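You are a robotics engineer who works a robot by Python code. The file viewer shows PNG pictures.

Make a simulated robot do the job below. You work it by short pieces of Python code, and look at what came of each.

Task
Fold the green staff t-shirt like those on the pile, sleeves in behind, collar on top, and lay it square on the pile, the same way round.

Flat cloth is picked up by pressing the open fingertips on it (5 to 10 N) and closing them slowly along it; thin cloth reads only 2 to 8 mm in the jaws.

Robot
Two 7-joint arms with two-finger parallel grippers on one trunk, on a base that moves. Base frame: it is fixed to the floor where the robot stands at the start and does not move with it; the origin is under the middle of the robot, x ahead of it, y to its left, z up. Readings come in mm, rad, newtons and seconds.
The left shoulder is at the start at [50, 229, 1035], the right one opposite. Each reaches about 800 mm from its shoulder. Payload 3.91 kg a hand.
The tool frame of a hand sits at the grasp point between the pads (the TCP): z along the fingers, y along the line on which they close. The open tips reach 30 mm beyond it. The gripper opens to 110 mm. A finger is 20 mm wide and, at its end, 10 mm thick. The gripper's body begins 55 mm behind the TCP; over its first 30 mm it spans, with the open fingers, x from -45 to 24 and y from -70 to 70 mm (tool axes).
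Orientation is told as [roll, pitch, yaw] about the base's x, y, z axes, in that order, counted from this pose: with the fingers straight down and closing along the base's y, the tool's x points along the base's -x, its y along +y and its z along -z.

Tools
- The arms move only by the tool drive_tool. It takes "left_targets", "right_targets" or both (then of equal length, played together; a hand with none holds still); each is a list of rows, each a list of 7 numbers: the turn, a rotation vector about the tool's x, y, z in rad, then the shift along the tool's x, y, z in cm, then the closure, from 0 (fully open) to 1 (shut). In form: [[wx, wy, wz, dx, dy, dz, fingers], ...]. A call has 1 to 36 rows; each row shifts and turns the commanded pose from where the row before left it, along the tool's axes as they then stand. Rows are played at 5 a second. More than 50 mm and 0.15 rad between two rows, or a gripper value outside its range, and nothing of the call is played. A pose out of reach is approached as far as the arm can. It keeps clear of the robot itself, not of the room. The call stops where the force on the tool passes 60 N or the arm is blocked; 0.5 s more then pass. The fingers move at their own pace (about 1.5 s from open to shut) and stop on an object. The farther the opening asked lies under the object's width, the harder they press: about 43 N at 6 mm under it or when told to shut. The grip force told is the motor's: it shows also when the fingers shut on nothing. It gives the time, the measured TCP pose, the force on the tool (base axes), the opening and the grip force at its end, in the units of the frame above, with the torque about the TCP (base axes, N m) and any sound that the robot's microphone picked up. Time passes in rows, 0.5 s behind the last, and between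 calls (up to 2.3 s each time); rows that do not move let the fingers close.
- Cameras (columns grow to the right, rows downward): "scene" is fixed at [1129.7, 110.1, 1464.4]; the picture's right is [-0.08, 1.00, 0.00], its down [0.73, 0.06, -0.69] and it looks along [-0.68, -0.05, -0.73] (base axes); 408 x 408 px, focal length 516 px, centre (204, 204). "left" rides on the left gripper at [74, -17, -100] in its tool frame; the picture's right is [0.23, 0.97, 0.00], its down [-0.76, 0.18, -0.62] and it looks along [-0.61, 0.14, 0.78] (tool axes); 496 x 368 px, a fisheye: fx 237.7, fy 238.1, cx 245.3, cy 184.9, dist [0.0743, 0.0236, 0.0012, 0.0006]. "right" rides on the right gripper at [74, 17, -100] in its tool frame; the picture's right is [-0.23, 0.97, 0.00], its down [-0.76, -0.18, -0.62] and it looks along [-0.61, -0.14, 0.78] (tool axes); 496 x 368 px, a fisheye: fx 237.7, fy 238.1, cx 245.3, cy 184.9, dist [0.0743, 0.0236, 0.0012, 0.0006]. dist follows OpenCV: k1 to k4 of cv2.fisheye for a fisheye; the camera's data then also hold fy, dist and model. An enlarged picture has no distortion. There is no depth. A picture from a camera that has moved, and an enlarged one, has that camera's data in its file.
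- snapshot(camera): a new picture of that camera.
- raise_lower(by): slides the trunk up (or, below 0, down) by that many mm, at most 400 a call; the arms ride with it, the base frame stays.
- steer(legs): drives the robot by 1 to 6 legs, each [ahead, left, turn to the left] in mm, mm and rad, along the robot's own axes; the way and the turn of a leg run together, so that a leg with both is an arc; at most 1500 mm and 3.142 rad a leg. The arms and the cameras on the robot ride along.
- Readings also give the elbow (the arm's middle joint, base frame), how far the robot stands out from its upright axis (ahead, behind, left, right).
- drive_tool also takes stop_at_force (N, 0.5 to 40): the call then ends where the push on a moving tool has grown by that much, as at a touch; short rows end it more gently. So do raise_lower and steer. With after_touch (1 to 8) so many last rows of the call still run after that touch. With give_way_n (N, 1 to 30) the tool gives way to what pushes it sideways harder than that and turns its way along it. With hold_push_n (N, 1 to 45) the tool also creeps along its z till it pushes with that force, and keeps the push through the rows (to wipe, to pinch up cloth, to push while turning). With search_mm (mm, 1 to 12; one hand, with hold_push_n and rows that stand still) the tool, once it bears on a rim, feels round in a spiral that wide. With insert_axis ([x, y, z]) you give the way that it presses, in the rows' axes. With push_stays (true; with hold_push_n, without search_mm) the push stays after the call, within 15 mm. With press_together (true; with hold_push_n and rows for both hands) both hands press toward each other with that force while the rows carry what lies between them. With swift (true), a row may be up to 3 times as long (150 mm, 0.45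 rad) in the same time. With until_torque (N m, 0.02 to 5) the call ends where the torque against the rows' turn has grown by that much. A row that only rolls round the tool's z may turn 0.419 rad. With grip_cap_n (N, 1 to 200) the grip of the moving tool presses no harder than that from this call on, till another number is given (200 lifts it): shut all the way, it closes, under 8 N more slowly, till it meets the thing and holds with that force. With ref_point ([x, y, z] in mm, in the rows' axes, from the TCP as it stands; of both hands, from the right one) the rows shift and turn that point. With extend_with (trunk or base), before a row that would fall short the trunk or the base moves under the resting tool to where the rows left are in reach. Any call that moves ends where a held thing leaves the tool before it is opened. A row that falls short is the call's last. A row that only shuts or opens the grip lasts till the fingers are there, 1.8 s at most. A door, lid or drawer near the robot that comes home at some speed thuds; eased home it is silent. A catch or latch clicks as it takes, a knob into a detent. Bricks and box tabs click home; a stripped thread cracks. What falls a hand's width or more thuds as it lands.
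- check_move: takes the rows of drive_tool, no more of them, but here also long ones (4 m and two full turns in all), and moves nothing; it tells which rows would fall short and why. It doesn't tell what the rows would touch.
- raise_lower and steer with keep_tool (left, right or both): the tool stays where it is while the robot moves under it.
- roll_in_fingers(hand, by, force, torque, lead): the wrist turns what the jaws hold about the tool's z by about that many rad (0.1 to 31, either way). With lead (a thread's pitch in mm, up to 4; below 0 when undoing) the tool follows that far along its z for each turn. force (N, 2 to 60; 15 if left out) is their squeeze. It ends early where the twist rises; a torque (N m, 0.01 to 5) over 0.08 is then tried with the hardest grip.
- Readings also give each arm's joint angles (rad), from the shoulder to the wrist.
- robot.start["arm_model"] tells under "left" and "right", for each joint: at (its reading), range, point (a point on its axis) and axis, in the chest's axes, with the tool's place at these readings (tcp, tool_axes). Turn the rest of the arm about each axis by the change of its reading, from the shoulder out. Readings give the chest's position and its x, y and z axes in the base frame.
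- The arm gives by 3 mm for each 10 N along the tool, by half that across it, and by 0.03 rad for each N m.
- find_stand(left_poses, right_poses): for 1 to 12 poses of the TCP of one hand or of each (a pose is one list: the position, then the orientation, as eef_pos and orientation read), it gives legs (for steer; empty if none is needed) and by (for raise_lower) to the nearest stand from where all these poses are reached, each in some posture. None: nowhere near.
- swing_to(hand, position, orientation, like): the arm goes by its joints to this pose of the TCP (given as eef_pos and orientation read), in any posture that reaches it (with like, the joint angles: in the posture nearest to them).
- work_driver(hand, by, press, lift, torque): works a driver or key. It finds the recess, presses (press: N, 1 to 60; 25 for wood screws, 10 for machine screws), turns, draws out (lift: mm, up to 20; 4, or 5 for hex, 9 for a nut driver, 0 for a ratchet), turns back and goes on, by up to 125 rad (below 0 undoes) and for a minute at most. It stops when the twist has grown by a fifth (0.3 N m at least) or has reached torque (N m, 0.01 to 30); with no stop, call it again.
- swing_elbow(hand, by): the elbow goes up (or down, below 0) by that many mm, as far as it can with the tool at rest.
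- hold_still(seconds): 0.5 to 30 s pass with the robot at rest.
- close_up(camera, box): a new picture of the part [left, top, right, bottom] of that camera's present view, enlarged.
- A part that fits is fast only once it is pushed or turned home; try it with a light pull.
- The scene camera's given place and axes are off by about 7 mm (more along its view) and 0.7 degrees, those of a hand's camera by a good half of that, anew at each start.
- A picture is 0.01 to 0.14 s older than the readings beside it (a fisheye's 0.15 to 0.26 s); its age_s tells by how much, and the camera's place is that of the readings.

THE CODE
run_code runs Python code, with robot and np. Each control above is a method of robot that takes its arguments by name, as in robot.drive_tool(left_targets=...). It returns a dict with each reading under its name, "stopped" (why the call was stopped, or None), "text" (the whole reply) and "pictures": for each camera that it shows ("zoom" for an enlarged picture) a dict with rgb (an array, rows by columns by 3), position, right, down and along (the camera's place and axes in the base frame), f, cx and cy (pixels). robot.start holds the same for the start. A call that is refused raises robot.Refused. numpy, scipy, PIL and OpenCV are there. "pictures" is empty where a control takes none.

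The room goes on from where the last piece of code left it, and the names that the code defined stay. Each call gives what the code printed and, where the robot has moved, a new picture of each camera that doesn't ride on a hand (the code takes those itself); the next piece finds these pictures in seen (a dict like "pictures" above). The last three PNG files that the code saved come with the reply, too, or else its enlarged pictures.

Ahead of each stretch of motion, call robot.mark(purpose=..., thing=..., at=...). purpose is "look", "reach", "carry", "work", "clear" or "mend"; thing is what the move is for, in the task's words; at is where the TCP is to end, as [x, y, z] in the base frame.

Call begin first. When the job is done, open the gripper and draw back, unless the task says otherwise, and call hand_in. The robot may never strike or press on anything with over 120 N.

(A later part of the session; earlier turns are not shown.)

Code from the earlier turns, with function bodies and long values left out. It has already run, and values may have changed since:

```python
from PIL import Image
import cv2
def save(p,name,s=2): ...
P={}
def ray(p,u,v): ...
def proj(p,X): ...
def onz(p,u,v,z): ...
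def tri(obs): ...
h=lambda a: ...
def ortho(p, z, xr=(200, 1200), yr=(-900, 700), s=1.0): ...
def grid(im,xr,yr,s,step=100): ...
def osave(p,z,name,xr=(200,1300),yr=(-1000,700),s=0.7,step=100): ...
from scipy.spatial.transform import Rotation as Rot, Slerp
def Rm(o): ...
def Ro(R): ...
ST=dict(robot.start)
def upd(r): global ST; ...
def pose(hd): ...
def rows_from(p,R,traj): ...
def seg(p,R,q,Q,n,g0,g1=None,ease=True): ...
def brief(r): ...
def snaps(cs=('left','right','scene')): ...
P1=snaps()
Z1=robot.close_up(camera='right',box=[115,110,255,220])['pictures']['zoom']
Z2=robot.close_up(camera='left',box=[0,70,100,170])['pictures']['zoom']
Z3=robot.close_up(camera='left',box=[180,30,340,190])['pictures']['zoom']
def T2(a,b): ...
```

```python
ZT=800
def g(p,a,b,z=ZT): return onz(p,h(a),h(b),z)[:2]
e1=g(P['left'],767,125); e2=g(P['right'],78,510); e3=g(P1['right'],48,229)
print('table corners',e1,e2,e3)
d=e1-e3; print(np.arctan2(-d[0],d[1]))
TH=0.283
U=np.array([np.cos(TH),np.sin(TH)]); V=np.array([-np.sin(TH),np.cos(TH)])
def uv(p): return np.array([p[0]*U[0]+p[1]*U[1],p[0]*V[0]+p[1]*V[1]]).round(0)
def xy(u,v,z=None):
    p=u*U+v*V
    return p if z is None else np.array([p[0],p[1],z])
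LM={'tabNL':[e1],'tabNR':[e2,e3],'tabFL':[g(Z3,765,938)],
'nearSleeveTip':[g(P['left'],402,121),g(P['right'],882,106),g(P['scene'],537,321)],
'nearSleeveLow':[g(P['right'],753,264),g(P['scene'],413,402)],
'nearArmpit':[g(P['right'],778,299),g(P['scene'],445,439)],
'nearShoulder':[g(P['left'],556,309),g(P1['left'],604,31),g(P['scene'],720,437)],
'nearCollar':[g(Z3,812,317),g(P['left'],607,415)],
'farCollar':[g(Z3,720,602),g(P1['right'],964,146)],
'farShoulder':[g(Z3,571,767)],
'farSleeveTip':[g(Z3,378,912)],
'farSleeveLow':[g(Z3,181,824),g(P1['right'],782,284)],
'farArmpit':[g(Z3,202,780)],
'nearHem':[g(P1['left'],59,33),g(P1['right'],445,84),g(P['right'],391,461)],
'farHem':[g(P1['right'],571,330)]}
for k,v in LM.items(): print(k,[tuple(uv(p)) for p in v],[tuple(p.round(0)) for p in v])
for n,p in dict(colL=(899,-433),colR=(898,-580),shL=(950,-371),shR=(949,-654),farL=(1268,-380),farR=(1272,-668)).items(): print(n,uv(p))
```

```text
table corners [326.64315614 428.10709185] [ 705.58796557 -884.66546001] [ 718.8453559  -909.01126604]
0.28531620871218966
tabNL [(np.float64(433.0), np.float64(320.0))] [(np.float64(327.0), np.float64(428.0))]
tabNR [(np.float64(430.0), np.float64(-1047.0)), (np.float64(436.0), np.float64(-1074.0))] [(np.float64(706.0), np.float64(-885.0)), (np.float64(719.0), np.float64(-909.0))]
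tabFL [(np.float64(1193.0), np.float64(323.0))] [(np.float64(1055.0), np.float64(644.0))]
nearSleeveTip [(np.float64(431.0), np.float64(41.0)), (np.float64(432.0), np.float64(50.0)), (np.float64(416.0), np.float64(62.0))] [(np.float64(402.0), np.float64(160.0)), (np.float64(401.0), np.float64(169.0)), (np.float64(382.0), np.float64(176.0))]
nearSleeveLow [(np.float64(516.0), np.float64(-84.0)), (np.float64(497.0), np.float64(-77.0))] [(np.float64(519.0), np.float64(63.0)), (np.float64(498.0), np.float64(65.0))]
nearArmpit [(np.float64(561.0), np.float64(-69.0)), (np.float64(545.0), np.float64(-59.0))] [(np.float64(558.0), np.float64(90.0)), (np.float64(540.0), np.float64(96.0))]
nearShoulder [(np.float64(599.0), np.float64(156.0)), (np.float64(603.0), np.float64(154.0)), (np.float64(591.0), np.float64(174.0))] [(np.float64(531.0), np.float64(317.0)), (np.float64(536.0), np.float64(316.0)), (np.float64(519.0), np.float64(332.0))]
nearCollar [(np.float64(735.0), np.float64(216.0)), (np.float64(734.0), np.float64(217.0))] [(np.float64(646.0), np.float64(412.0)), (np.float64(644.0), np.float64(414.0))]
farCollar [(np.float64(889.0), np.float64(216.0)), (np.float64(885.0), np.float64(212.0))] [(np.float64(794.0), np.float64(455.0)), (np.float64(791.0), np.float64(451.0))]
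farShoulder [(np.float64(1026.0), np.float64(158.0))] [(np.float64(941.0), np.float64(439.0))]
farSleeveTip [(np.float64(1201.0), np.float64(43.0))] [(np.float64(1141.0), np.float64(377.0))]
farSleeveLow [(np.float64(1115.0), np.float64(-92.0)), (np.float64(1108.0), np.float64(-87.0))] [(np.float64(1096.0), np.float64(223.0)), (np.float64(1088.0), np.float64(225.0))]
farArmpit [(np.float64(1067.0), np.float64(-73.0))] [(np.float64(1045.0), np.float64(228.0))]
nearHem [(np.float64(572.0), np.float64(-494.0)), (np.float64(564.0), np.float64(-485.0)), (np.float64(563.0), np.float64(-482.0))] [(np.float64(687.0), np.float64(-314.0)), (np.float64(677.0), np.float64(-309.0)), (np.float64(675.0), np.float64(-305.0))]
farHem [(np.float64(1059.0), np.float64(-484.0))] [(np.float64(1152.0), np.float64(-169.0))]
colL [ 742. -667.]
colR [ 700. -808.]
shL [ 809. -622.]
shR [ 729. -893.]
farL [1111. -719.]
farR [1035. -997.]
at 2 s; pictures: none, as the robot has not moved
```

```python
def chk(Lp=None,Rp=None):
    a={}
    if Lp: a['left_targets']=rows_from(*pose('left'),[(np.array(p,float),Rm(o),0.5) for p,o in Lp])
    if Rp: a['right_targets']=rows_from(*pose('right'),[(np.array(p,float),Rm(o),0.5) for p,o in Rp])
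    return robot.check_move(**a)['text']
for ub in (30,70,110):
  for tilt in (0.0,0.35):
    vb=-240
    Lp=[([478-ub,15-vb,900],[0,0,0]),([478-ub,15-vb,830],[0,0,0]),([292-ub,15-vb,855],[0,0,0]),([479-ub,15-vb,990],[0,0,0]),([670-ub,15-vb,845],[0,tilt,0])]
    Rp=[([578-ub,-450-vb,900],[0,0,0]),([578-ub,-450-vb,830],[0,0,0]),([392-ub,-450-vb,855],[0,0,0]),([479-ub,-450-vb,900],[0,0.3,0]),([570-ub,-450-vb,840],[0,0.6,0])]
    print(ub,tilt,chk(Lp,Rp))
```

```text
30 0.0 left hand would fall short: row 3 (row 3: joint 4 at its end (1 is at the shoulder); short by 13.0 mm and 0.0 rad; another posture of the arm reaches the last pose; with extend_with the robot looks for a place from which the rows are in reach)
30 0.35 left hand would fall short: row 3, 5 (row 3: joint 4 at its end (1 is at the shoulder); short by 13.0 mm and 0.0 rad; no clear posture reaches the last pose from here; it does with the base 100.0 mm ahead and 0.0 to the left; it does with the tool turned by [0.0, -0.524, 0.0] rad about the base axes; with extend_with the robot looks for a place from which the rows are in reach)
70 0.0 left hand would fall short: row 3, 4 (row 3: joint 4 at its end (1 is at the shoulder); short by 54.0 mm and 0.0 rad; another posture of the arm reaches the last pose; with extend_with the robot looks for a place from which the rows are in reach)
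70 0.35 left hand would fall short: row 3, 4, 5 (row 3: joint 4 at its end (1 is at the shoulder); short by 54.0 mm and 0.0 rad; no clear posture reaches the last pose from here; it does with the base 100.0 mm ahead and 0.0 to the left; it does with the tool turned by [0.0, -0.262, 0.0] rad about the base axes; with extend_with the robot looks for a place from which the rows are in reach)
110 0.0 left hand would fall short: row 3, 4 (row 3: joint 4 at its end (1 is at the shoulder); short by 95.0 mm and 0.0 rad; another posture of the arm reaches the last pose; with extend_with the robot looks for a place from which the rows are in reach)
110 0.35 left hand would fall short: row 3, 4 (row 3: joint 4 at its end (1 is at the shoulder); short by 95.0 mm and 0.0 rad; another posture of the arm reaches the last pose; with extend_with the robot looks for a place from which the rows are in reach)
at 2 s; pictures: scene
```

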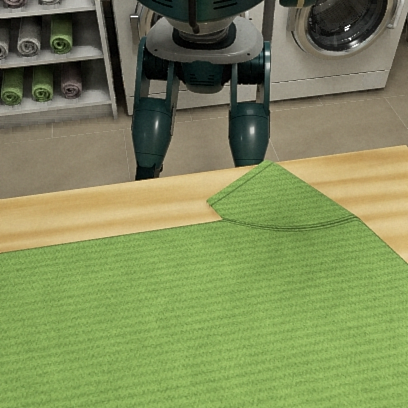

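```python
def onx(p,u,v,x):
    o,d=ray(p,u,v); return (o+d*(x-o[0])/d[0]).round(0)
for n,a in dict(waist=(405,70),pelvisfront=(408,185),hipL=(530,140),hipR=(285,150),thighL=(500,260),kneeL=(497,330),chestlow=(400,35)).items():
    print(n,[tuple(onx(P['scene'],h(a[0]),h(a[1]),x)) for x in (0,60,120,180)])
Zs=robot.close_up(camera='scene',box=[100,0,300,200])['pictures']['zoom']; save(Zs,'z.png')
def W(u,v,z): return list(xy(u,v,z))
print(robot.find_stand(left_poses=[[1250,-410,1200,0,-0.8,0]],right_poses=[[1250,-630,1200,0,-0.8,0]]))
print(robot.find_stand(left_poses=[W(1146,15,830)+[0,0,TH]],right_poses=[W(1046,-460,830)+[0,0,TH]]))
print(robot.find_stand(left_poses=[W(956,15,830)+[0,0,TH]],right_poses=[W(856,-460,830)+[0,0,TH]]))
```

```text
waist [(np.float64(0.0), np.float64(18.0), np.float64(847.0)), (np.float64(60.0), np.float64(23.0), np.float64(880.0)), (np.float64(120.0), np.float64(28.0), np.float64(913.0)), (np.float64(180.0), np.float64(33.0), np.float64(945.0))]
pelvisfront [(np.float64(0.0), np.float64(22.0), np.float64(685.0)), (np.float64(60.0), np.float64(26.0), np.float64(726.0)), (np.float64(120.0), np.float64(31.0), np.float64(768.0)), (np.float64(180.0), np.float64(36.0), np.float64(809.0))]
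hipL [(np.float64(0.0), np.float64(174.0), np.float64(759.0)), (np.float64(60.0), np.float64(170.0), np.float64(797.0)), (np.float64(120.0), np.float64(167.0), np.float64(834.0)), (np.float64(180.0), np.float64(164.0), np.float64(872.0))]
hipR [(np.float64(0.0), np.float64(-136.0), np.float64(730.0)), (np.float64(60.0), np.float64(-123.0), np.float64(769.0)), (np.float64(120.0), np.float64(-110.0), np.float64(808.0)), (np.float64(180.0), np.float64(-97.0), np.float64(847.0))]
thighL [(np.float64(0.0), np.float64(149.0), np.float64(569.0)), (np.float64(60.0), np.float64(147.0), np.float64(617.0)), (np.float64(120.0), np.float64(145.0), np.float64(664.0)), (np.float64(180.0), np.float64(143.0), np.float64(712.0))]
kneeL [(np.float64(0.0), np.float64(153.0), np.float64(439.0)), (np.float64(60.0), np.float64(151.0), np.float64(493.0)), (np.float64(120.0), np.float64(148.0), np.float64(548.0)), (np.float64(180.0), np.float64(146.0), np.float64(602.0))]
chestlow [(np.float64(0.0), np.float64(12.0), np.float64(891.0)), (np.float64(60.0), np.float64(18.0), np.float64(921.0)), (np.float64(120.0), np.float64(23.0), np.float64(952.0)), (np.float64(180.0), np.float64(28.0), np.float64(982.0))]
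{'stopped': None, 'text': 'legs: None\nby: None', 'legs': None, 'by': None, 'pictures': {}}
{'stopped': None, 'text': 'legs: None\nby: None', 'legs': None, 'by': None, 'pictures': {}}
{'stopped': None, 'text': 'legs: None\nby: None', 'legs': None, 'by': None, 'pictures': {}}
at 2 s; pictures: scene, z.png
```

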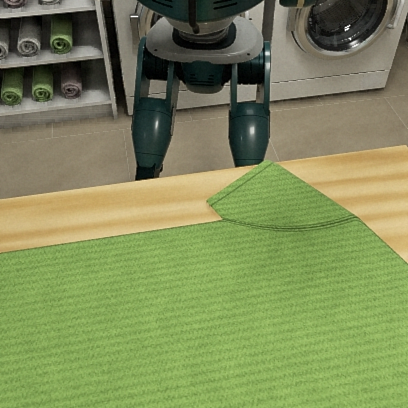

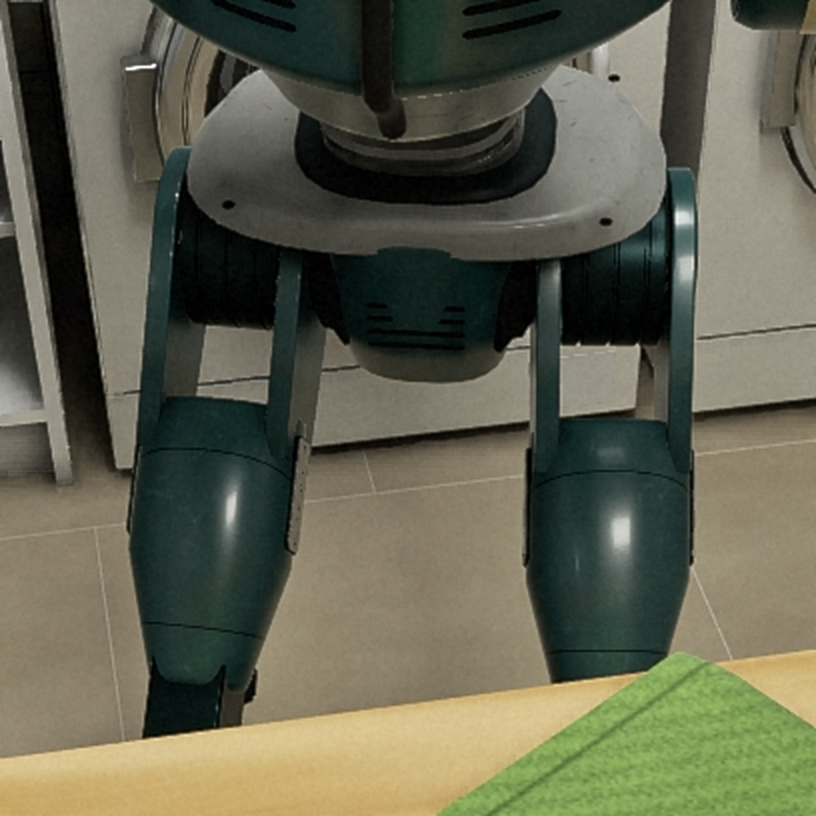

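```python
def legpos(legs,b=None):
    x,y,t=b if b is not None else ST['robot x, y, heading']
    for a,l,th in legs:
        if abs(th)<1e-6: dx,dy=a,l
        else:
            s=np.sin(th)/th; c=(1-np.cos(th))/th; dx=s*a-c*l; dy=c*a+s*l
        x+=np.cos(t)*dx-np.sin(t)*dy; y+=np.sin(t)*dx+np.cos(t)*dy; t+=th
    return x,y,t
for tilt in (0,0.4,0.8):
  for u in (700,780,820,860,900,940,980,1020,1060):
    r=robot.find_stand(left_poses=[W(u,0,830)+[0,-tilt,TH]],right_poses=[W(u,-460,830)+[0,-tilt,TH]])
    if r['legs'] is None: print(tilt,u,None); break
    x,y,t=legpos(r['legs']); print(tilt,u,r['legs'],r['by'],uv((x,y)),round(t,2))
```

```text
0 700 [[300.0, -75.0, 0.0]] 0.0 [ 266. -155.] -0.0
0 780 [[300.0, 0.0, 0.0], [0.0, 0.0, 0.262]] 0.0 [287. -83.] 0.26
0 820 [[375.0, -225.0, 0.0], [0.0, 0.0, 0.262]] 0.0 [ 295. -320.] 0.26
0 860 [[375.0, -225.0, 0.0], [0.0, 0.0, 0.262]] 0.0 [ 295. -320.] 0.26
0 900 [[375.0, -225.0, 0.0], [0.0, 0.0, 0.262]] 0.0 [ 295. -320.] 0.26
0 940 None
0.4 700 [[225.0, 0.0, 0.0]] 0.0 [215. -62.] -0.0
0.4 780 [[300.0, -75.0, 0.0]] 0.0 [ 266. -155.] -0.0
0.4 820 [[300.0, 0.0, 0.0], [0.0, 0.0, 0.262]] 0.0 [287. -83.] 0.26
0.4 860 [[300.0, 0.0, 0.0], [0.0, 0.0, 0.262]] 0.0 [287. -83.] 0.26
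0.4 900 [[375.0, -225.0, 0.0], [0.0, 0.0, 0.262]] 0.0 [ 295. -320.] 0.26
0.4 940 [[375.0, -225.0, 0.0], [0.0, 0.0, 0.262]] 0.0 [ 295. -320.] 0.26
0.4 980 [[375.0, -225.0, 0.0], [0.0, 0.0, 0.262]] 0.0 [ 295. -320.] 0.26
0.4 1020 None
0.8 700 [[150.0, 0.0, 0.0]] 0.0 [143. -41.] -0.0
0.8 780 [[225.0, 0.0, 0.0]] 0.0 [215. -62.] -0.0
0.8 820 [[300.0, -75.0, 0.0]] 0.0 [ 266. -155.] -0.0
0.8 860 [[300.0, -75.0, 0.0]] 0.0 [ 266. -155.] -0.0
0.8 900 [[300.0, 0.0, 0.0], [0.0, 0.0, 0.262]] 0.0 [287. -83.] 0.26
0.8 940 [[300.0, 0.0, 0.0], [0.0, 0.0, 0.262]] 0.0 [287. -83.] 0.26
0.8 980 [[375.0, -225.0, 0.0], [0.0, 0.0, 0.262]] 0.0 [ 295. -320.] 0.26
0.8 1020 [[375.0, -225.0, 0.0], [0.0, 0.0, 0.262]] 0.0 [ 295. -320.] 0.26
0.8 1060 None
at 2 s; pictures: scene
```

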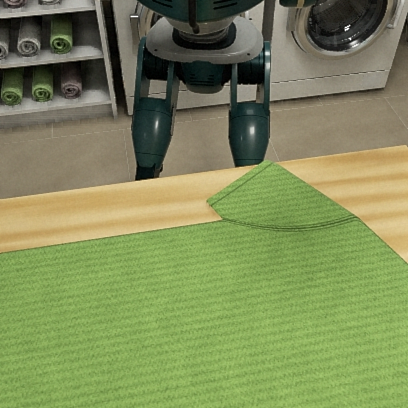

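```python
import time
best=[]
for v in (100,-100,-300,-450,-600,-750,-900):
  last=None
  for u in (900,920,940,960,980,1000,1020):
    r=robot.find_stand(left_poses=[W(u,v+115,830)+[0,0,TH]],right_poses=[W(u,v-115,830)+[0,0,TH]])
    if r['legs'] is None: break
    x,y,t=legpos(r['legs']); last=(u,r['by'],uv((x,y)),round(t,2))
  print(v,last)
for z,tilt in ((1200,0.8),(1200,1.2),(1200,1.5),(1000,0.8),(900,0.8)):
  last=None
  for x0 in (1100,1140,1170,1200,1230,1260,1290):
    r=robot.find_stand(left_poses=[[x0,-410,z,0,-tilt,0]],right_poses=[[x0,-630,z,0,-tilt,0]])
    if r['legs'] is None: break
    x,y,t=legpos(r['legs']); last=(x0,r['by'],uv((x,y)),round(t,2))
  print(z,tilt,last)
```

```text
100 (1020, -100.0, array([857., 532.]), -0.26)
-100 (900, 0.0, array([308., -11.]), 0.26)
-300 (900, 0.0, array([ 295., -320.]), 0.26)
-450 None
-600 (920, 0.0, array([ 304., -557.]), 0.26)
-750 None
-900 None
1200 0.8 (1140, 200.0, array([ 241., -773.]), 0.26)
1200 1.2 (1200, 100.0, array([ 262., -701.]), -0.0)
1200 1.5 (1200, 100.0, array([ 262., -701.]), -0.0)
1000 0.8 (1170, 100.0, array([ 262., -701.]), -0.0)
900 0.8 (1170, 0.0, array([ 262., -701.]), -0.0)
at 2 s; pictures: scene
```

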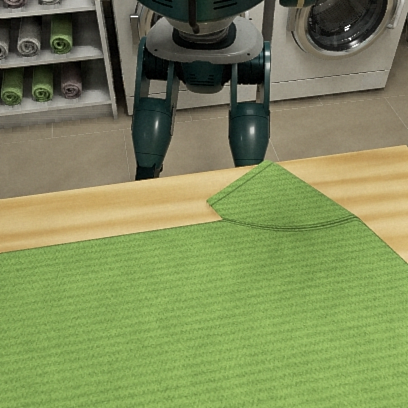

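```python
def leg_to(x,y,t):
    bx,by,bt=ST['robot x, y, heading']
    dx,dy=x-bx,y-by; th=t-bt
    a=np.cos(bt)*dx+np.sin(bt)*dy; l=-np.sin(bt)*dx+np.cos(bt)*dy
    if abs(th)>1e-4:
        s=np.sin(th)/th; c=(1-np.cos(th))/th
        a,l=np.linalg.solve([[s,-c],[c,s]],[a,l])
    return [float(a),float(l),float(th)]
def uvz(p): return (round(float(p[0]*U[0]+p[1]*U[1]),1),round(float(p[0]*V[0]+p[1]*V[1]),1),round(float(p[2]),1))
def brief(r):
    print('t',r.get('clock'),'stopped:',r.get('stopped'))
    for hd in ('left','right'):
        print(hd,'uvz',uvz(r[hd+'_eef_pos']),'xy',r[hd+'_eef_pos'][:2],r.get(hd+'_orientation'),'F',r.get(hd+'_force'),'w',r.get(hd+'_grip_width'),'gf',r.get(hd+'_grasp_force'),'elb',uvz(r.get(hd+'_elbow')))
    b=r.get('robot x, y, heading')
    print('base',b,uv(b),'chest',r.get('chest position'),'out',r.get('stands out'))
    for l in r['text'].split('\n'):
        if not any(l.startswith(k) for k in ('left_','right_','clock','chest','stands out','robot x','trunk travel')): print('>',l)
robot.mark(purpose='reach',thing='near sleeve and hem of the green staff t-shirt',at=W(478,18,830))
lg=leg_to(*xy(0,-230),TH); print(lg)
r=upd(robot.steer(legs=[lg])); brief(r)
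```

```text
[34.30713335169226, -229.6992343282542, 0.284]
t 5.0 stopped: None
left uvz (501.6, -9.9, 1249.9) xy [484.4, 130.6] [0.0, -0.352, 0.386] F [0.3, -0.4, 0.3] w 110.0 gf 0.1 elb (222.6, 117.5, 1266.1)
right uvz (562.0, -510.0, 1229.6) xy [682.1, -332.8] [-0.002, -0.351, 0.384] F [0.8, 0.1, -0.5] w 110.0 gf 0.0 elb (269.9, -579.3, 1221.9)
base [62.1, -220.1, 0.287] [  -2. -229.] chest [66.1, -220.4, 1035.2] out [580.0, 300.0, 420.0, 400.0]
at 5 s; pictures: scene
```

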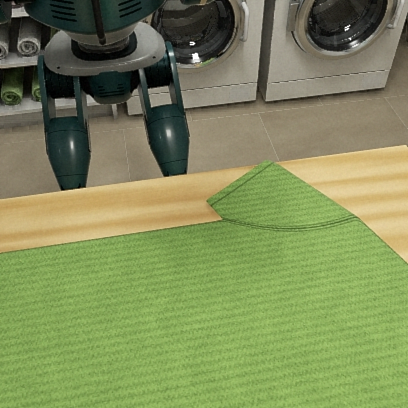

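```python
P2=snaps()
def orthouv(p,z,ur,vr,s):
    us=np.arange(ur[1],ur[0],-1/s); vs=np.arange(vr[1],vr[0],-1/s)
    Vv,Uu=np.meshgrid(vs,us)
    Wd=np.stack([Uu*U[0]+Vv*V[0],Uu*U[1]+Vv*V[1],np.full_like(Uu,z)],-1)
    a,b=proj(p,Wd)
    return cv2.remap(np.asarray(p['rgb']).astype(np.uint8),a.astype(np.float32),b.astype(np.float32),cv2.INTER_CUBIC)
def usave(p,z,name,ur=(350,1250),vr=(-1100,350),s=0.8,step=100):
    Image.fromarray(grid(orthouv(p,z,ur,vr,s),ur,vr,s,step)).save(name)
usave(P2['left'],800,'a.png'); usave(P2['right'],848,'b.png')
Z4=robot.close_up(camera='right',box=[120,100,250,230])['pictures']['zoom']; save(Z4,'c.png')
```

```text
at 5 s; pictures: a.png, b.png, c.png
```

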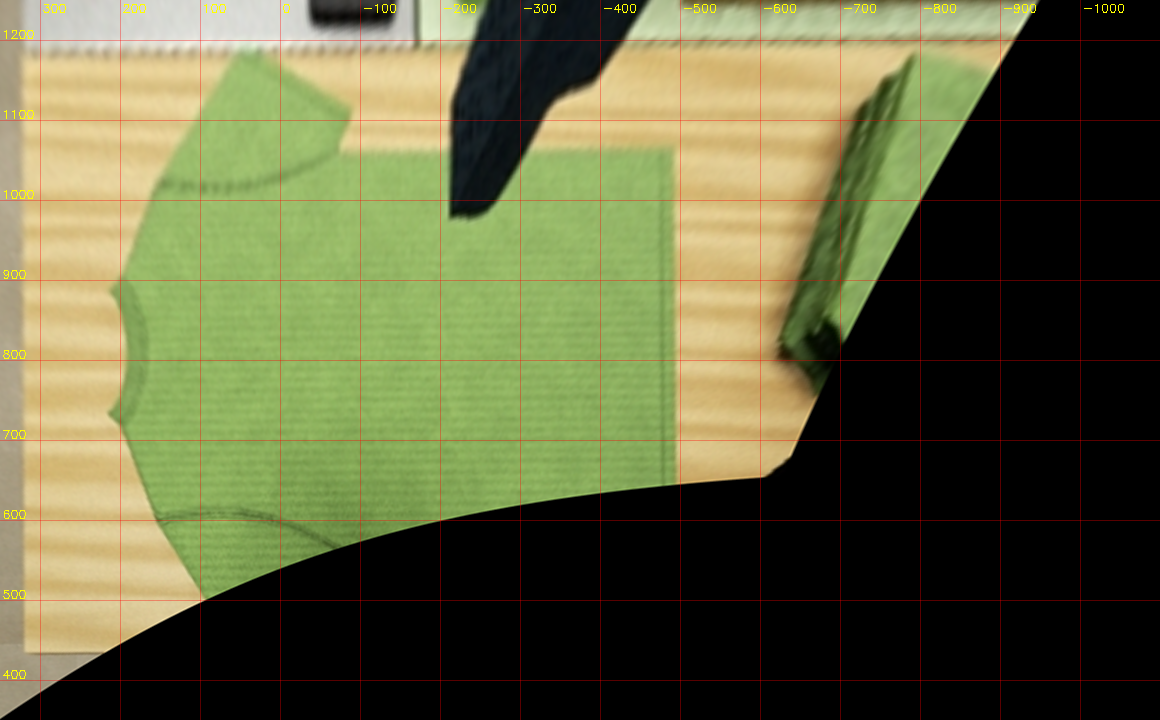

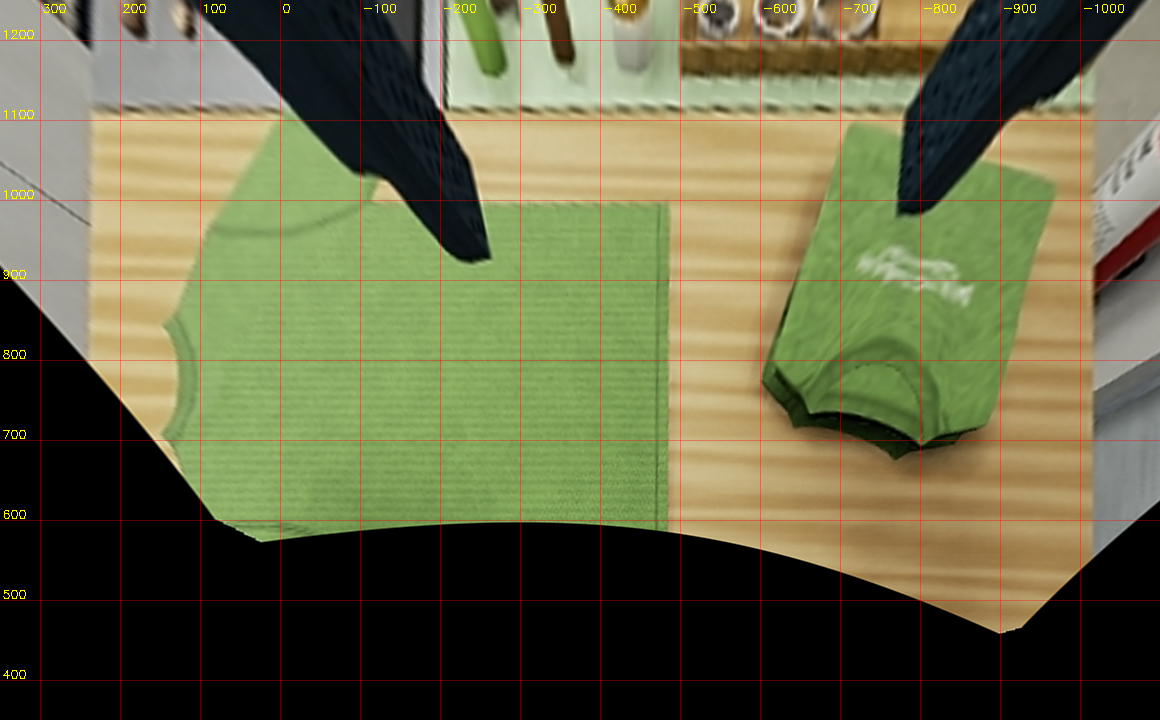

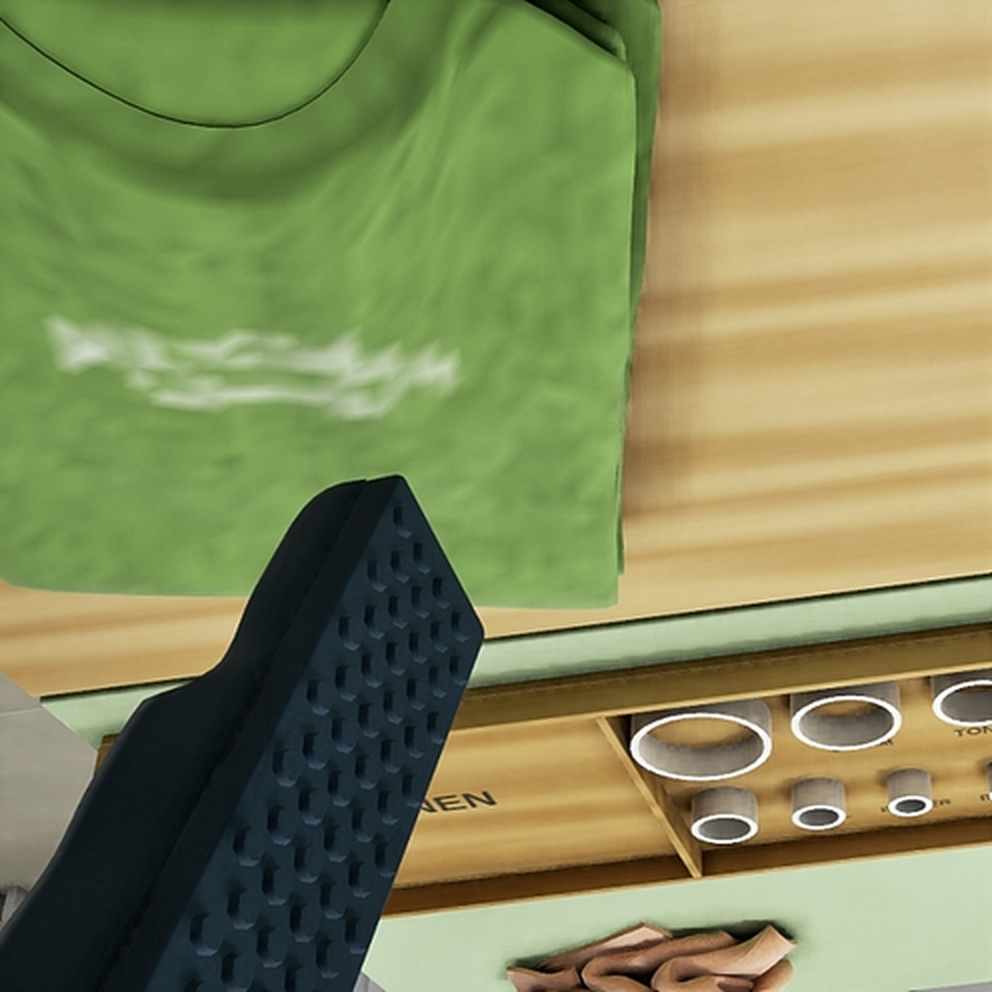

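```python
G={'left':0.0,'right':0.0}
def nsteps(p,R,q,Q,mm=38,rad=0.11):
    return max(1,int(np.ceil(max(np.linalg.norm(np.array(q)-p)/mm,np.linalg.norm(Rot.from_matrix(R.T@Q).as_rotvec())/rad))))
def play(trs,check=True,**kw):
    a={}
    for hd,tr in trs.items(): a[hd+'_targets']=rows_from(*pose(hd),tr)
    if check:
        t=robot.check_move(**a)['text']
        if 'every row is in reach' not in t:
            print('CHECK:',t)
            if check!='warn': return None
    r=upd(robot.drive_tool(**a,**kw))
    for hd,tr in trs.items(): G[hd]=tr[-1][2]
    brief(r); return r
def go(left=None,right=None,n=None,ease=True,check=True,**kw):
    T={k:v for k,v in (('left',left),('right',right)) if v is not None}
    if n is None: n=max(nsteps(*pose(hd),t[0],Rm(t[1]) if np.ndim(t[1])==1 else t[1]) for hd,t in T.items())
    return play({hd:seg(*pose(hd),t[0],Rm(t[1]) if np.ndim(t[1])==1 else t[1],n,G[hd],t[2],ease) for hd,t in T.items()},check=check,**kw)
cl=lambda w:1-w/110
r=go(left=(W(480,16,875),[0,0,TH],cl(52)),right=(W(579,-450,875),[0,0,TH],cl(52)))
P3=snaps()
usave(P3['left'],800,'a.png',ur=(380,680),vr=(-150,200),s=2.5,step=50); usave(P3['right'],800,'b.png',ur=(450,750),vr=(-600,-250),s=2.5,step=50)
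save(P3['left'],'c.png')
```

```text
t 7.6 stopped: None
left uvz (480.4, 14.7, 874.5) xy [457.2, 148.3] [0.002, 0.0, 0.281] F [0.1, 0.2, 0.2] w 52.1 gf 0.0 elb (260.4, 207.8, 1132.0)
right uvz (578.7, -450.4, 875.1) xy [681.5, -270.9] [0.002, -0.002, 0.285] F [-0.1, 0.1, 0.1] w 52.2 gf 0.1 elb (321.9, -608.1, 1074.0)
base [62.2, -220.4, 0.287] [  -2. -229.] chest [66.3, -220.8, 1035.5] out [620.0, 300.0, 510.0, 440.0]
> left joints allow a turn about the tool's z of: [0.698, -5.411]
> right joints allow a turn about the tool's z of: [5.585, -0.349]
at 8 s; pictures: scene, a.png, b.png, c.png
```

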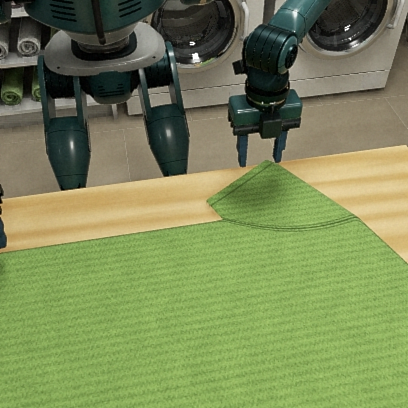

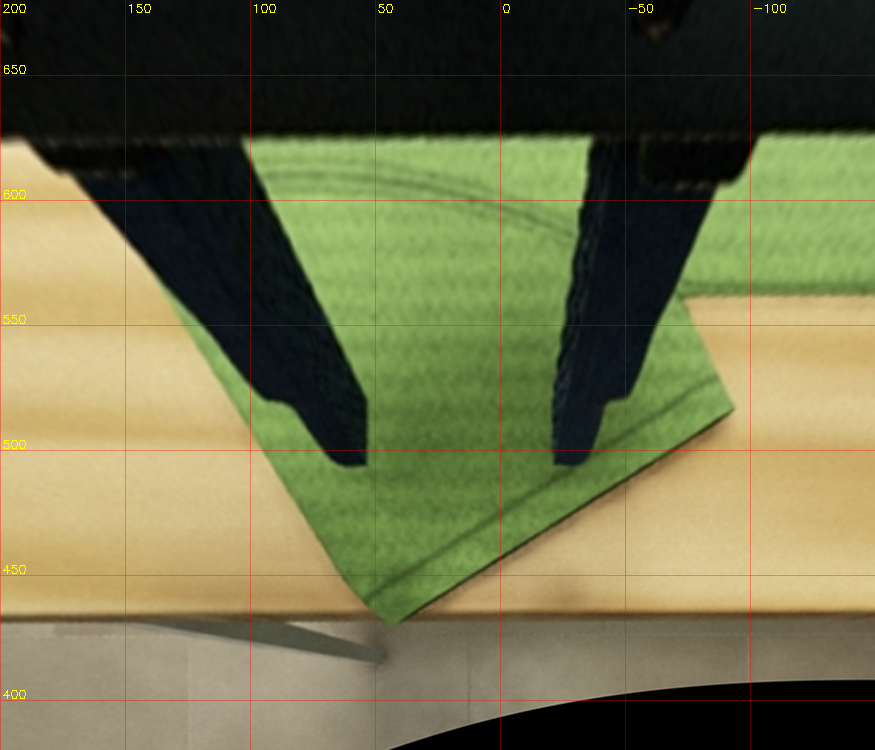

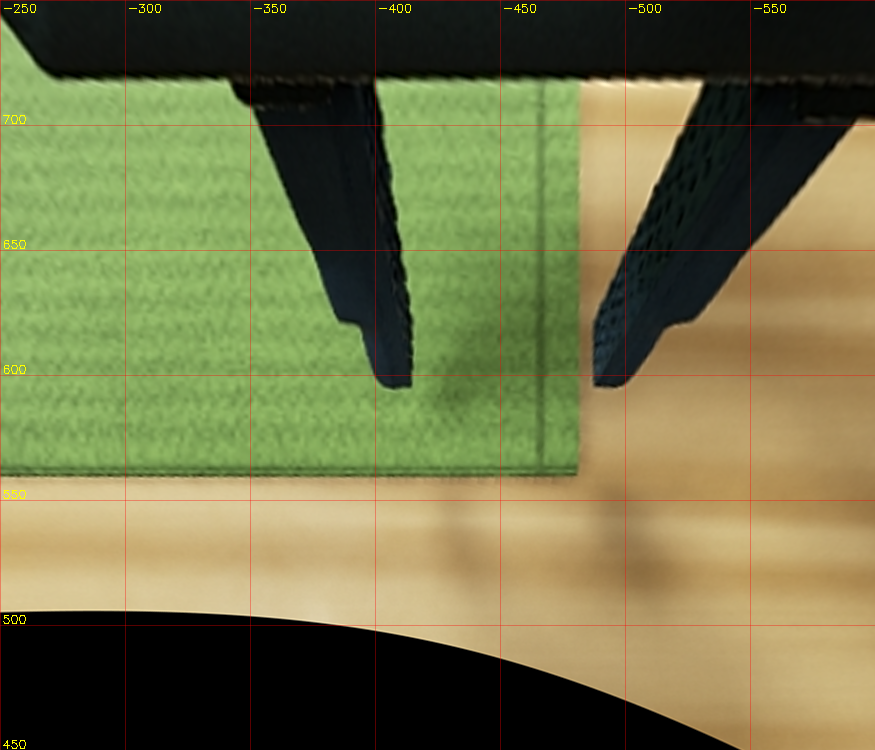

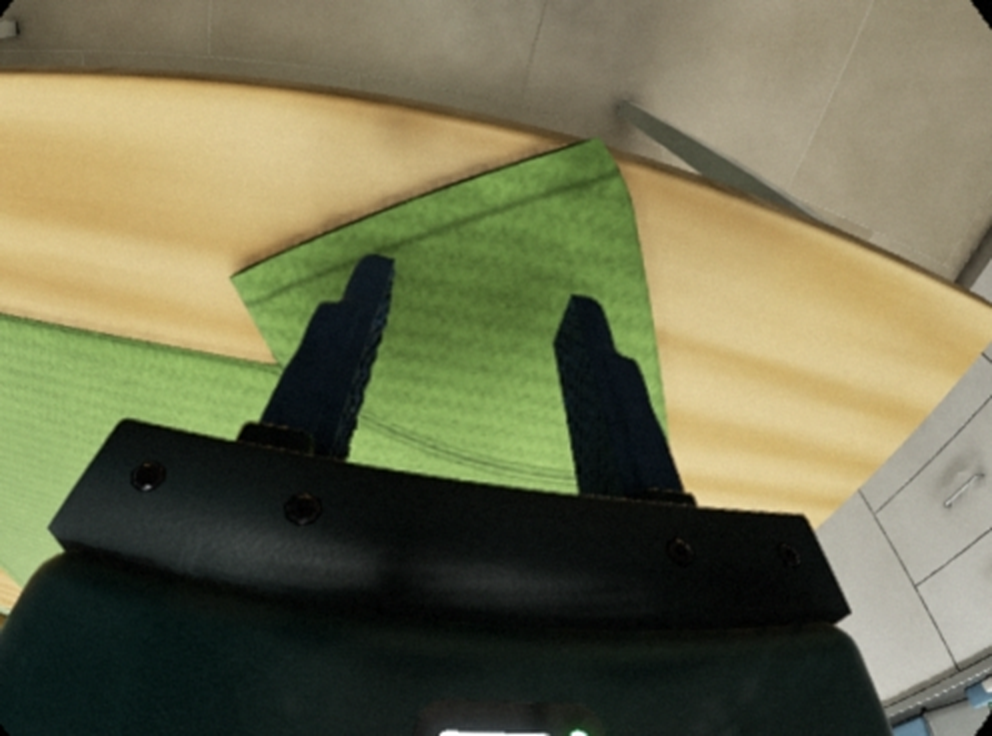

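```python
r=go(left=(W(478,18,841),[0,0,TH],cl(52)),right=(W(575,-443,841),[0,0,TH],cl(52)),n=3)
still=lambda g,n:[[0,0,0,0,0,0,float(g)] for i in range(n)]
r=upd(robot.drive_tool(left_targets=still(cl(52),6),right_targets=still(cl(52),6),hold_push_n=7)); brief(r)
```

```text
t 8.7 stopped: None
left uvz (478.3, 17.9, 841.2) xy [454.3, 150.8] [0.002, -0.002, 0.281] F [-0.1, -0.3, 0.1] w 52.1 gf 0.0 elb (264.1, 209.5, 1118.2)
right uvz (575.4, -442.8, 841.0) xy [676.2, -264.5] [-0.005, 0.0, 0.284] F [0.0, 0.0, 0.0] w 52.2 gf 0.1 elb (324.9, -605.7, 1058.9)
base [62.2, -220.4, 0.287] [  -2. -229.] chest [66.3, -220.9, 1035.5] out [620.0, 300.0, 520.0, 440.0]
> left joints allow a turn about the tool's z of: [0.698, -5.411]
> right joints allow a turn about the tool's z of: [5.585, -0.524]
t 10.2 stopped: None
left uvz (478.3, 17.5, 828.9) xy [454.4, 150.4] [0.0, -0.005, 0.281] F [0.1, 0.6, 7.5] w 52.2 gf 0.3 elb (266.9, 208.8, 1111.8)
right uvz (575.2, -442.8, 830.6) xy [676.0, -264.6] [-0.007, -0.005, 0.285] F [-0.1, -0.8, 7.4] w 52.2 gf 0.2 elb (325.4, -606.0, 1053.9)
base [62.1, -220.4, 0.287] [  -2. -229.] chest [65.4, -221.3, 1035.7] out [620.0, 300.0, 520.0, 440.0]
> left joints allow a turn about the tool's z of: [0.698, -5.411]
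> right joints allow a turn about the tool's z of: [5.585, -0.524]
at 10 s; pictures: scene
```

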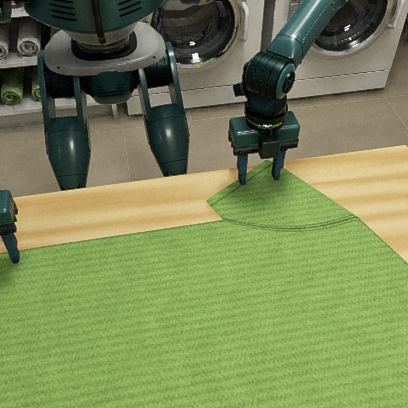

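```python
def closing(g0,n=10): return [[0,0,0,0,0,0,float(g0+(1-g0)*(i+1)/n)] for i in range(n)]+still(1,2)
robot.mark(purpose='work',thing='pinch the near sleeve and hem of the green staff t-shirt',at=W(478,18,829))
r=upd(robot.drive_tool(left_targets=closing(cl(52)),right_targets=closing(cl(52)),hold_push_n=7)); brief(r)
G['left']=G['right']=1.0
P4=snaps()
save(P4['left'],'a.png'); save(P4['right'],'b.png')
save(robot.close_up(camera='scene',box=[190,100,350,260])['pictures']['zoom'],'c.png')
```

```text
t 15.2 stopped: None
left uvz (478.3, 18.1, 828.9) xy [454.2, 150.9] [-0.007, -0.007, 0.283] F [1.1, -0.9, 7.1] w 4.0 gf 43.4 elb (265.6, 211.3, 1111.1)
right uvz (575.4, -442.4, 830.5) xy [676.0, -264.1] [0.0, -0.007, 0.281] F [-0.2, 1.1, 6.4] w 3.6 gf 42.7 elb (325.5, -607.0, 1054.1)
base [62.1, -220.4, 0.287] [  -2. -229.] chest [65.6, -221.2, 1035.4] out [620.0, 300.0, 520.0, 440.0]
> left joints allow a turn about the tool's z of: [0.698, -5.411]
> right joints allow a turn about the tool's z of: [5.585, -0.524]
at 15 s; pictures: scene, a.png, b.png, c.png
```

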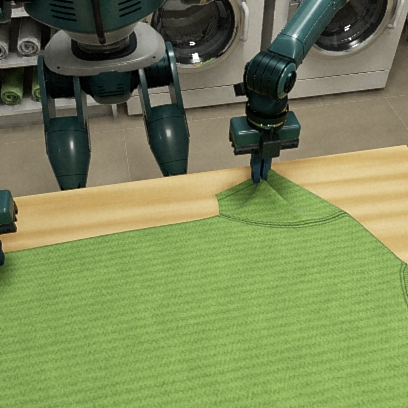

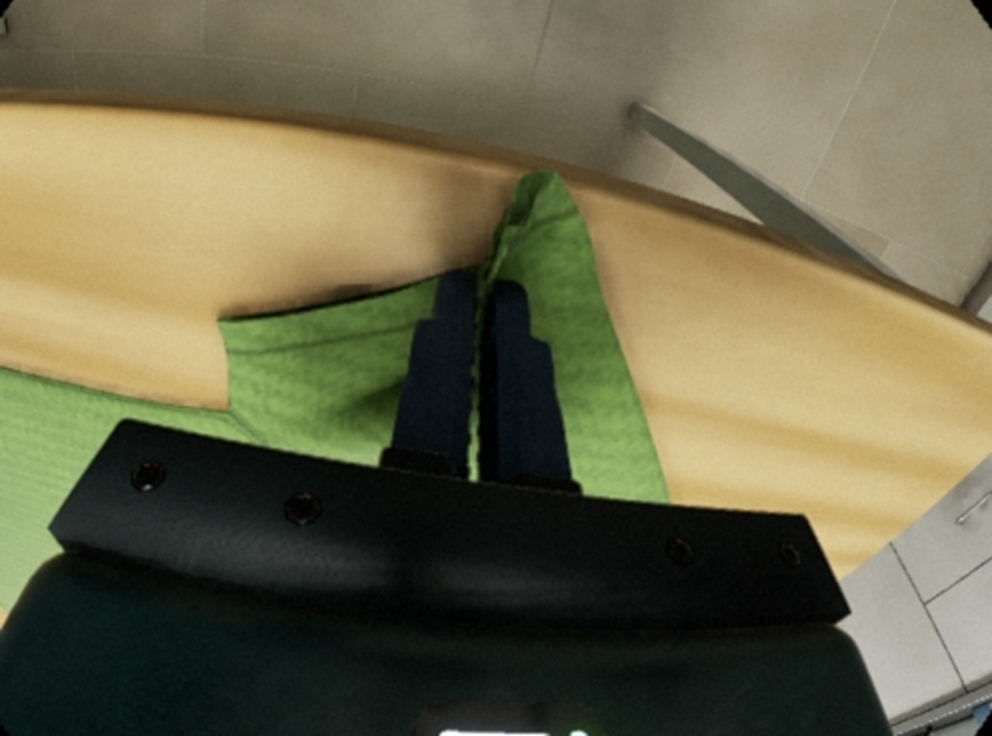

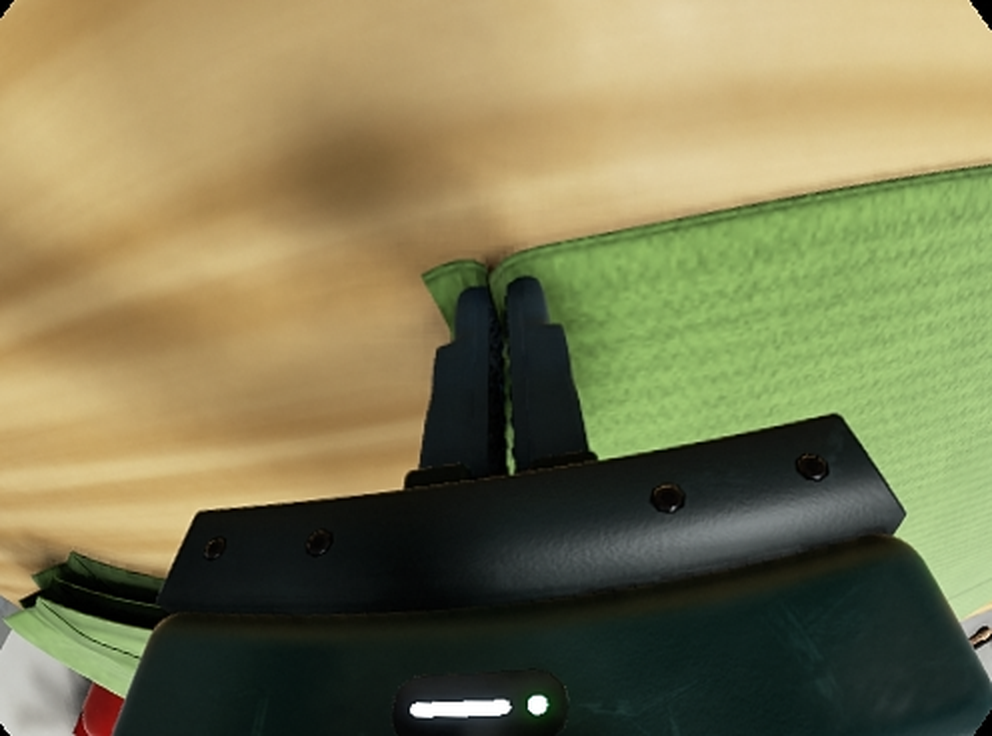

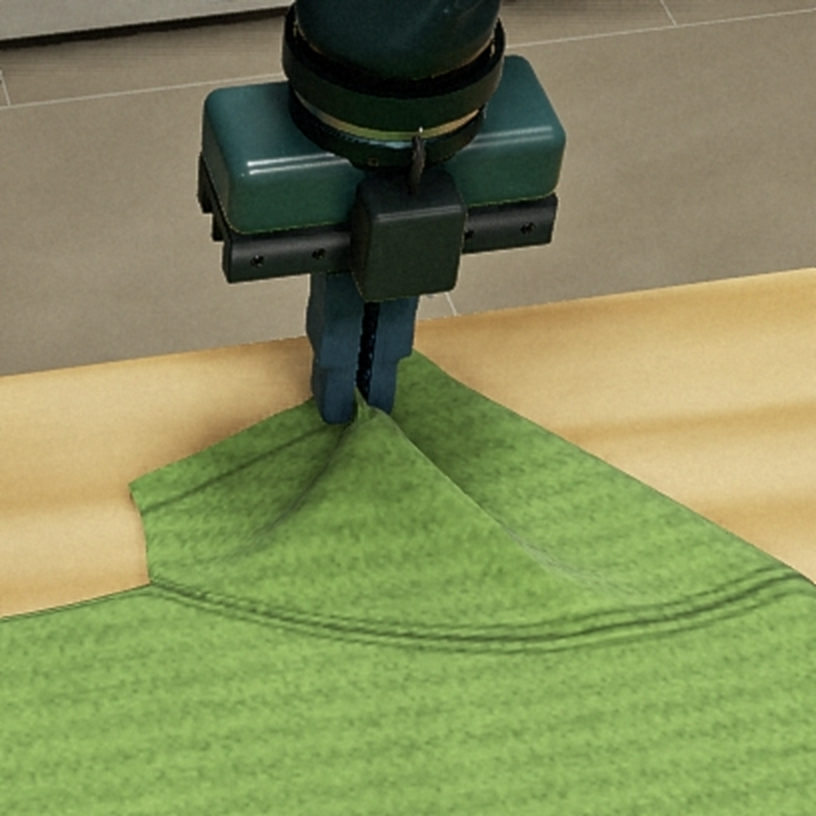

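```python
from scipy.optimize import least_squares
pts=[((537,321),(430,43)),((413,402),(516,-89)),((445,439),(561,-70)),((720,437),(601,155))]
lines=[((0,398),433),((812,291),433),((0,506),561)]
def corr(p,q):
    Rr=Rot.from_rotvec(q[:3]).as_matrix(); d=dict(p)
    for k in ('right','down','along'): d[k]=Rr@np.array(p[k])
    d['position']=np.array(p['position'])+q[3:]; return d
def res(q):
    c=corr(P['scene'],q); o=[]
    for a,b in pts:
        X=onz(c,h(a[0]),h(a[1]),800); o+=[(X[:2]@U-b[0])/2,(X[:2]@V-b[1])/2]
    for a,u in lines:
        X=onz(c,h(a[0]),h(a[1]),800); o+=[(X[:2]@U-u)/2]
    return np.r_[o,q[:3]/0.01,q[3:]/7]
sol=least_squares(res,np.zeros(6)); QS=sol.x; print(QS.round(4),res(QS).round(1))
SC=lambda p:corr(p,QS)
usave(SC(P['scene']),800,'a.png',ur=(380,950),vr=(-500,250),s=1.4,step=50)
usave(SC(P4['scene']),800,'b.png',ur=(380,950),vr=(-500,250),s=1.4,step=50)
```

```text
[-1.2000e-03 -1.0000e-03  1.5300e-02  7.2952e+00  8.9000e-02 -8.5936e+00] [-0.4  1.  -2.6 -0.9 -1.3 -1.2 -0.2  1.2  1.9  2.5 -0.1 -0.1 -0.1  1.5
  1.   0.  -1.2]
at 15 s; pictures: a.png, b.png
```

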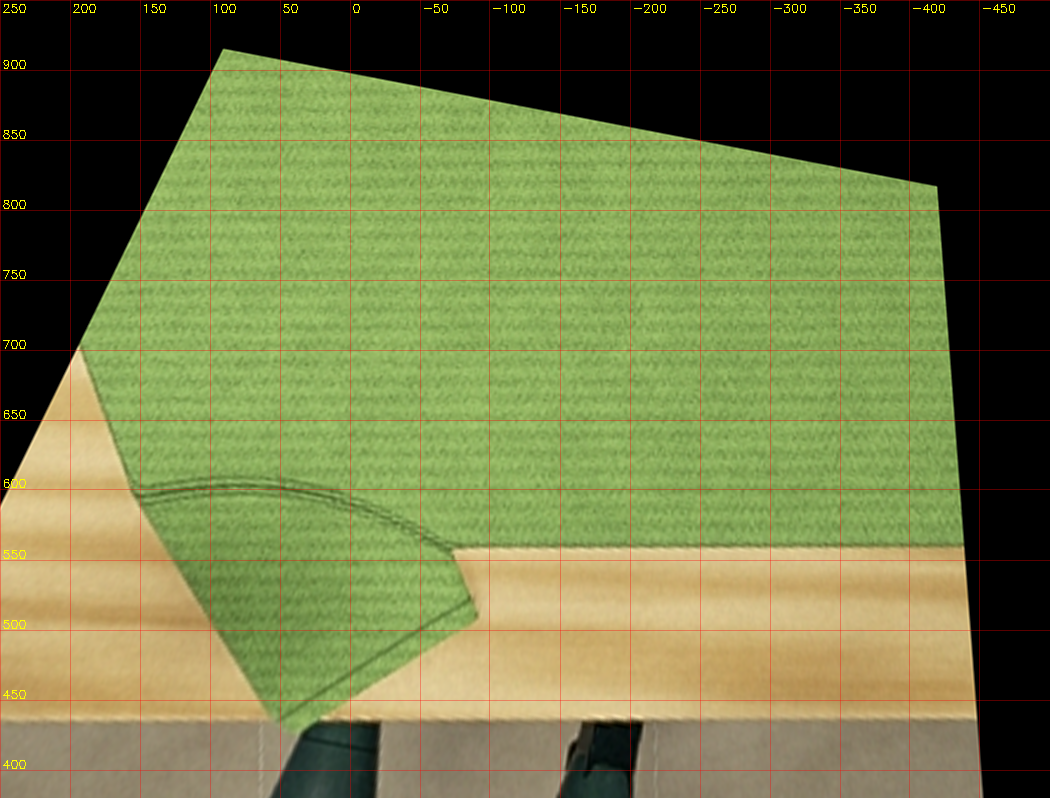

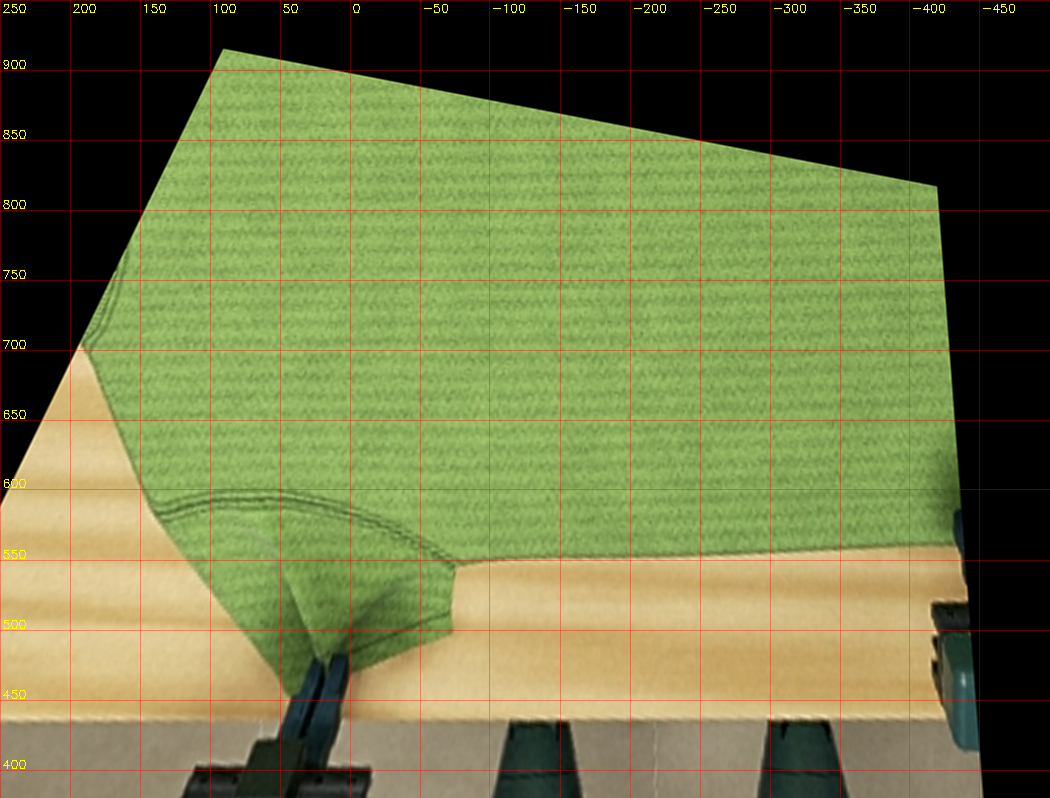

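```python
def spline(hd,wps,ns,gs=None):
    # smooth path through waypoints (pos, euler), ns rows between them
    from scipy.interpolate import PchipInterpolator
    p,R=pose(hd); t=np.r_[0,np.cumsum(ns)]
    Pp=np.array([p]+[np.array(w[0],float) for w in wps])
    Rs=Rot.from_matrix([R]+[Rm(w[1]) if np.ndim(w[1])==1 else w[1] for w in wps])
    f=PchipInterpolator(t,Pp); sl=Slerp(t,Rs)
    gg=[G[hd]]+(list(gs) if gs is not None else [G[hd]]*len(wps))
    return [(f(i),sl(i).as_matrix(),float(np.interp(i,t,gg))) for i in range(1,t[-1]+1)]
O0=[0,0,TH]
robot.mark(purpose='work',thing='draw the green staff t-shirt nearer and fold its near side in',at=W(292,12,856))
tl=spline('left',[(W(468,13,846),O0),(W(380,12,856),O0),(W(292,12,858),O0)],[3,5,6])
tr=spline('right',[(W(563,-434,846),O0),(W(472,-432,852),O0),(W(380,-432,852),O0)],[3,5,6])
r=play({'left':tl,'right':tr})
P5=snaps()
usave(SC(P5['scene']),800,'a.png',ur=(250,950),vr=(-500,250),s=1.3,step=50)
save(P5['left'],'b.png'); save(P5['right'],'c.png')
```

```text
t 18.4 stopped: None
left uvz (291.9, 11.9, 855.9) xy [277.0, 92.9] [0.007, 0.005, 0.286] F [0.3, 0.1, 0.1] w 4.0 gf 43.2 elb (167.6, 279.4, 1097.0)
right uvz (379.8, -432.4, 849.5) xy [485.4, -309.2] [-0.004, 0.01, 0.279] F [0.1, 0.5, -0.1] w 3.6 gf 43.4 elb (247.6, -699.0, 1068.9)
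base [62.1, -220.4, 0.287] [  -2. -229.] chest [66.3, -221.1, 1033.8] out [420.0, 300.0, 580.0, 530.0]
> left joints allow a turn about the tool's z of: [1.047, -4.887]
> right joints allow a turn about the tool's z of: [4.887, -1.047]
at 19 s; pictures: scene, a.png, b.png, c.png
```

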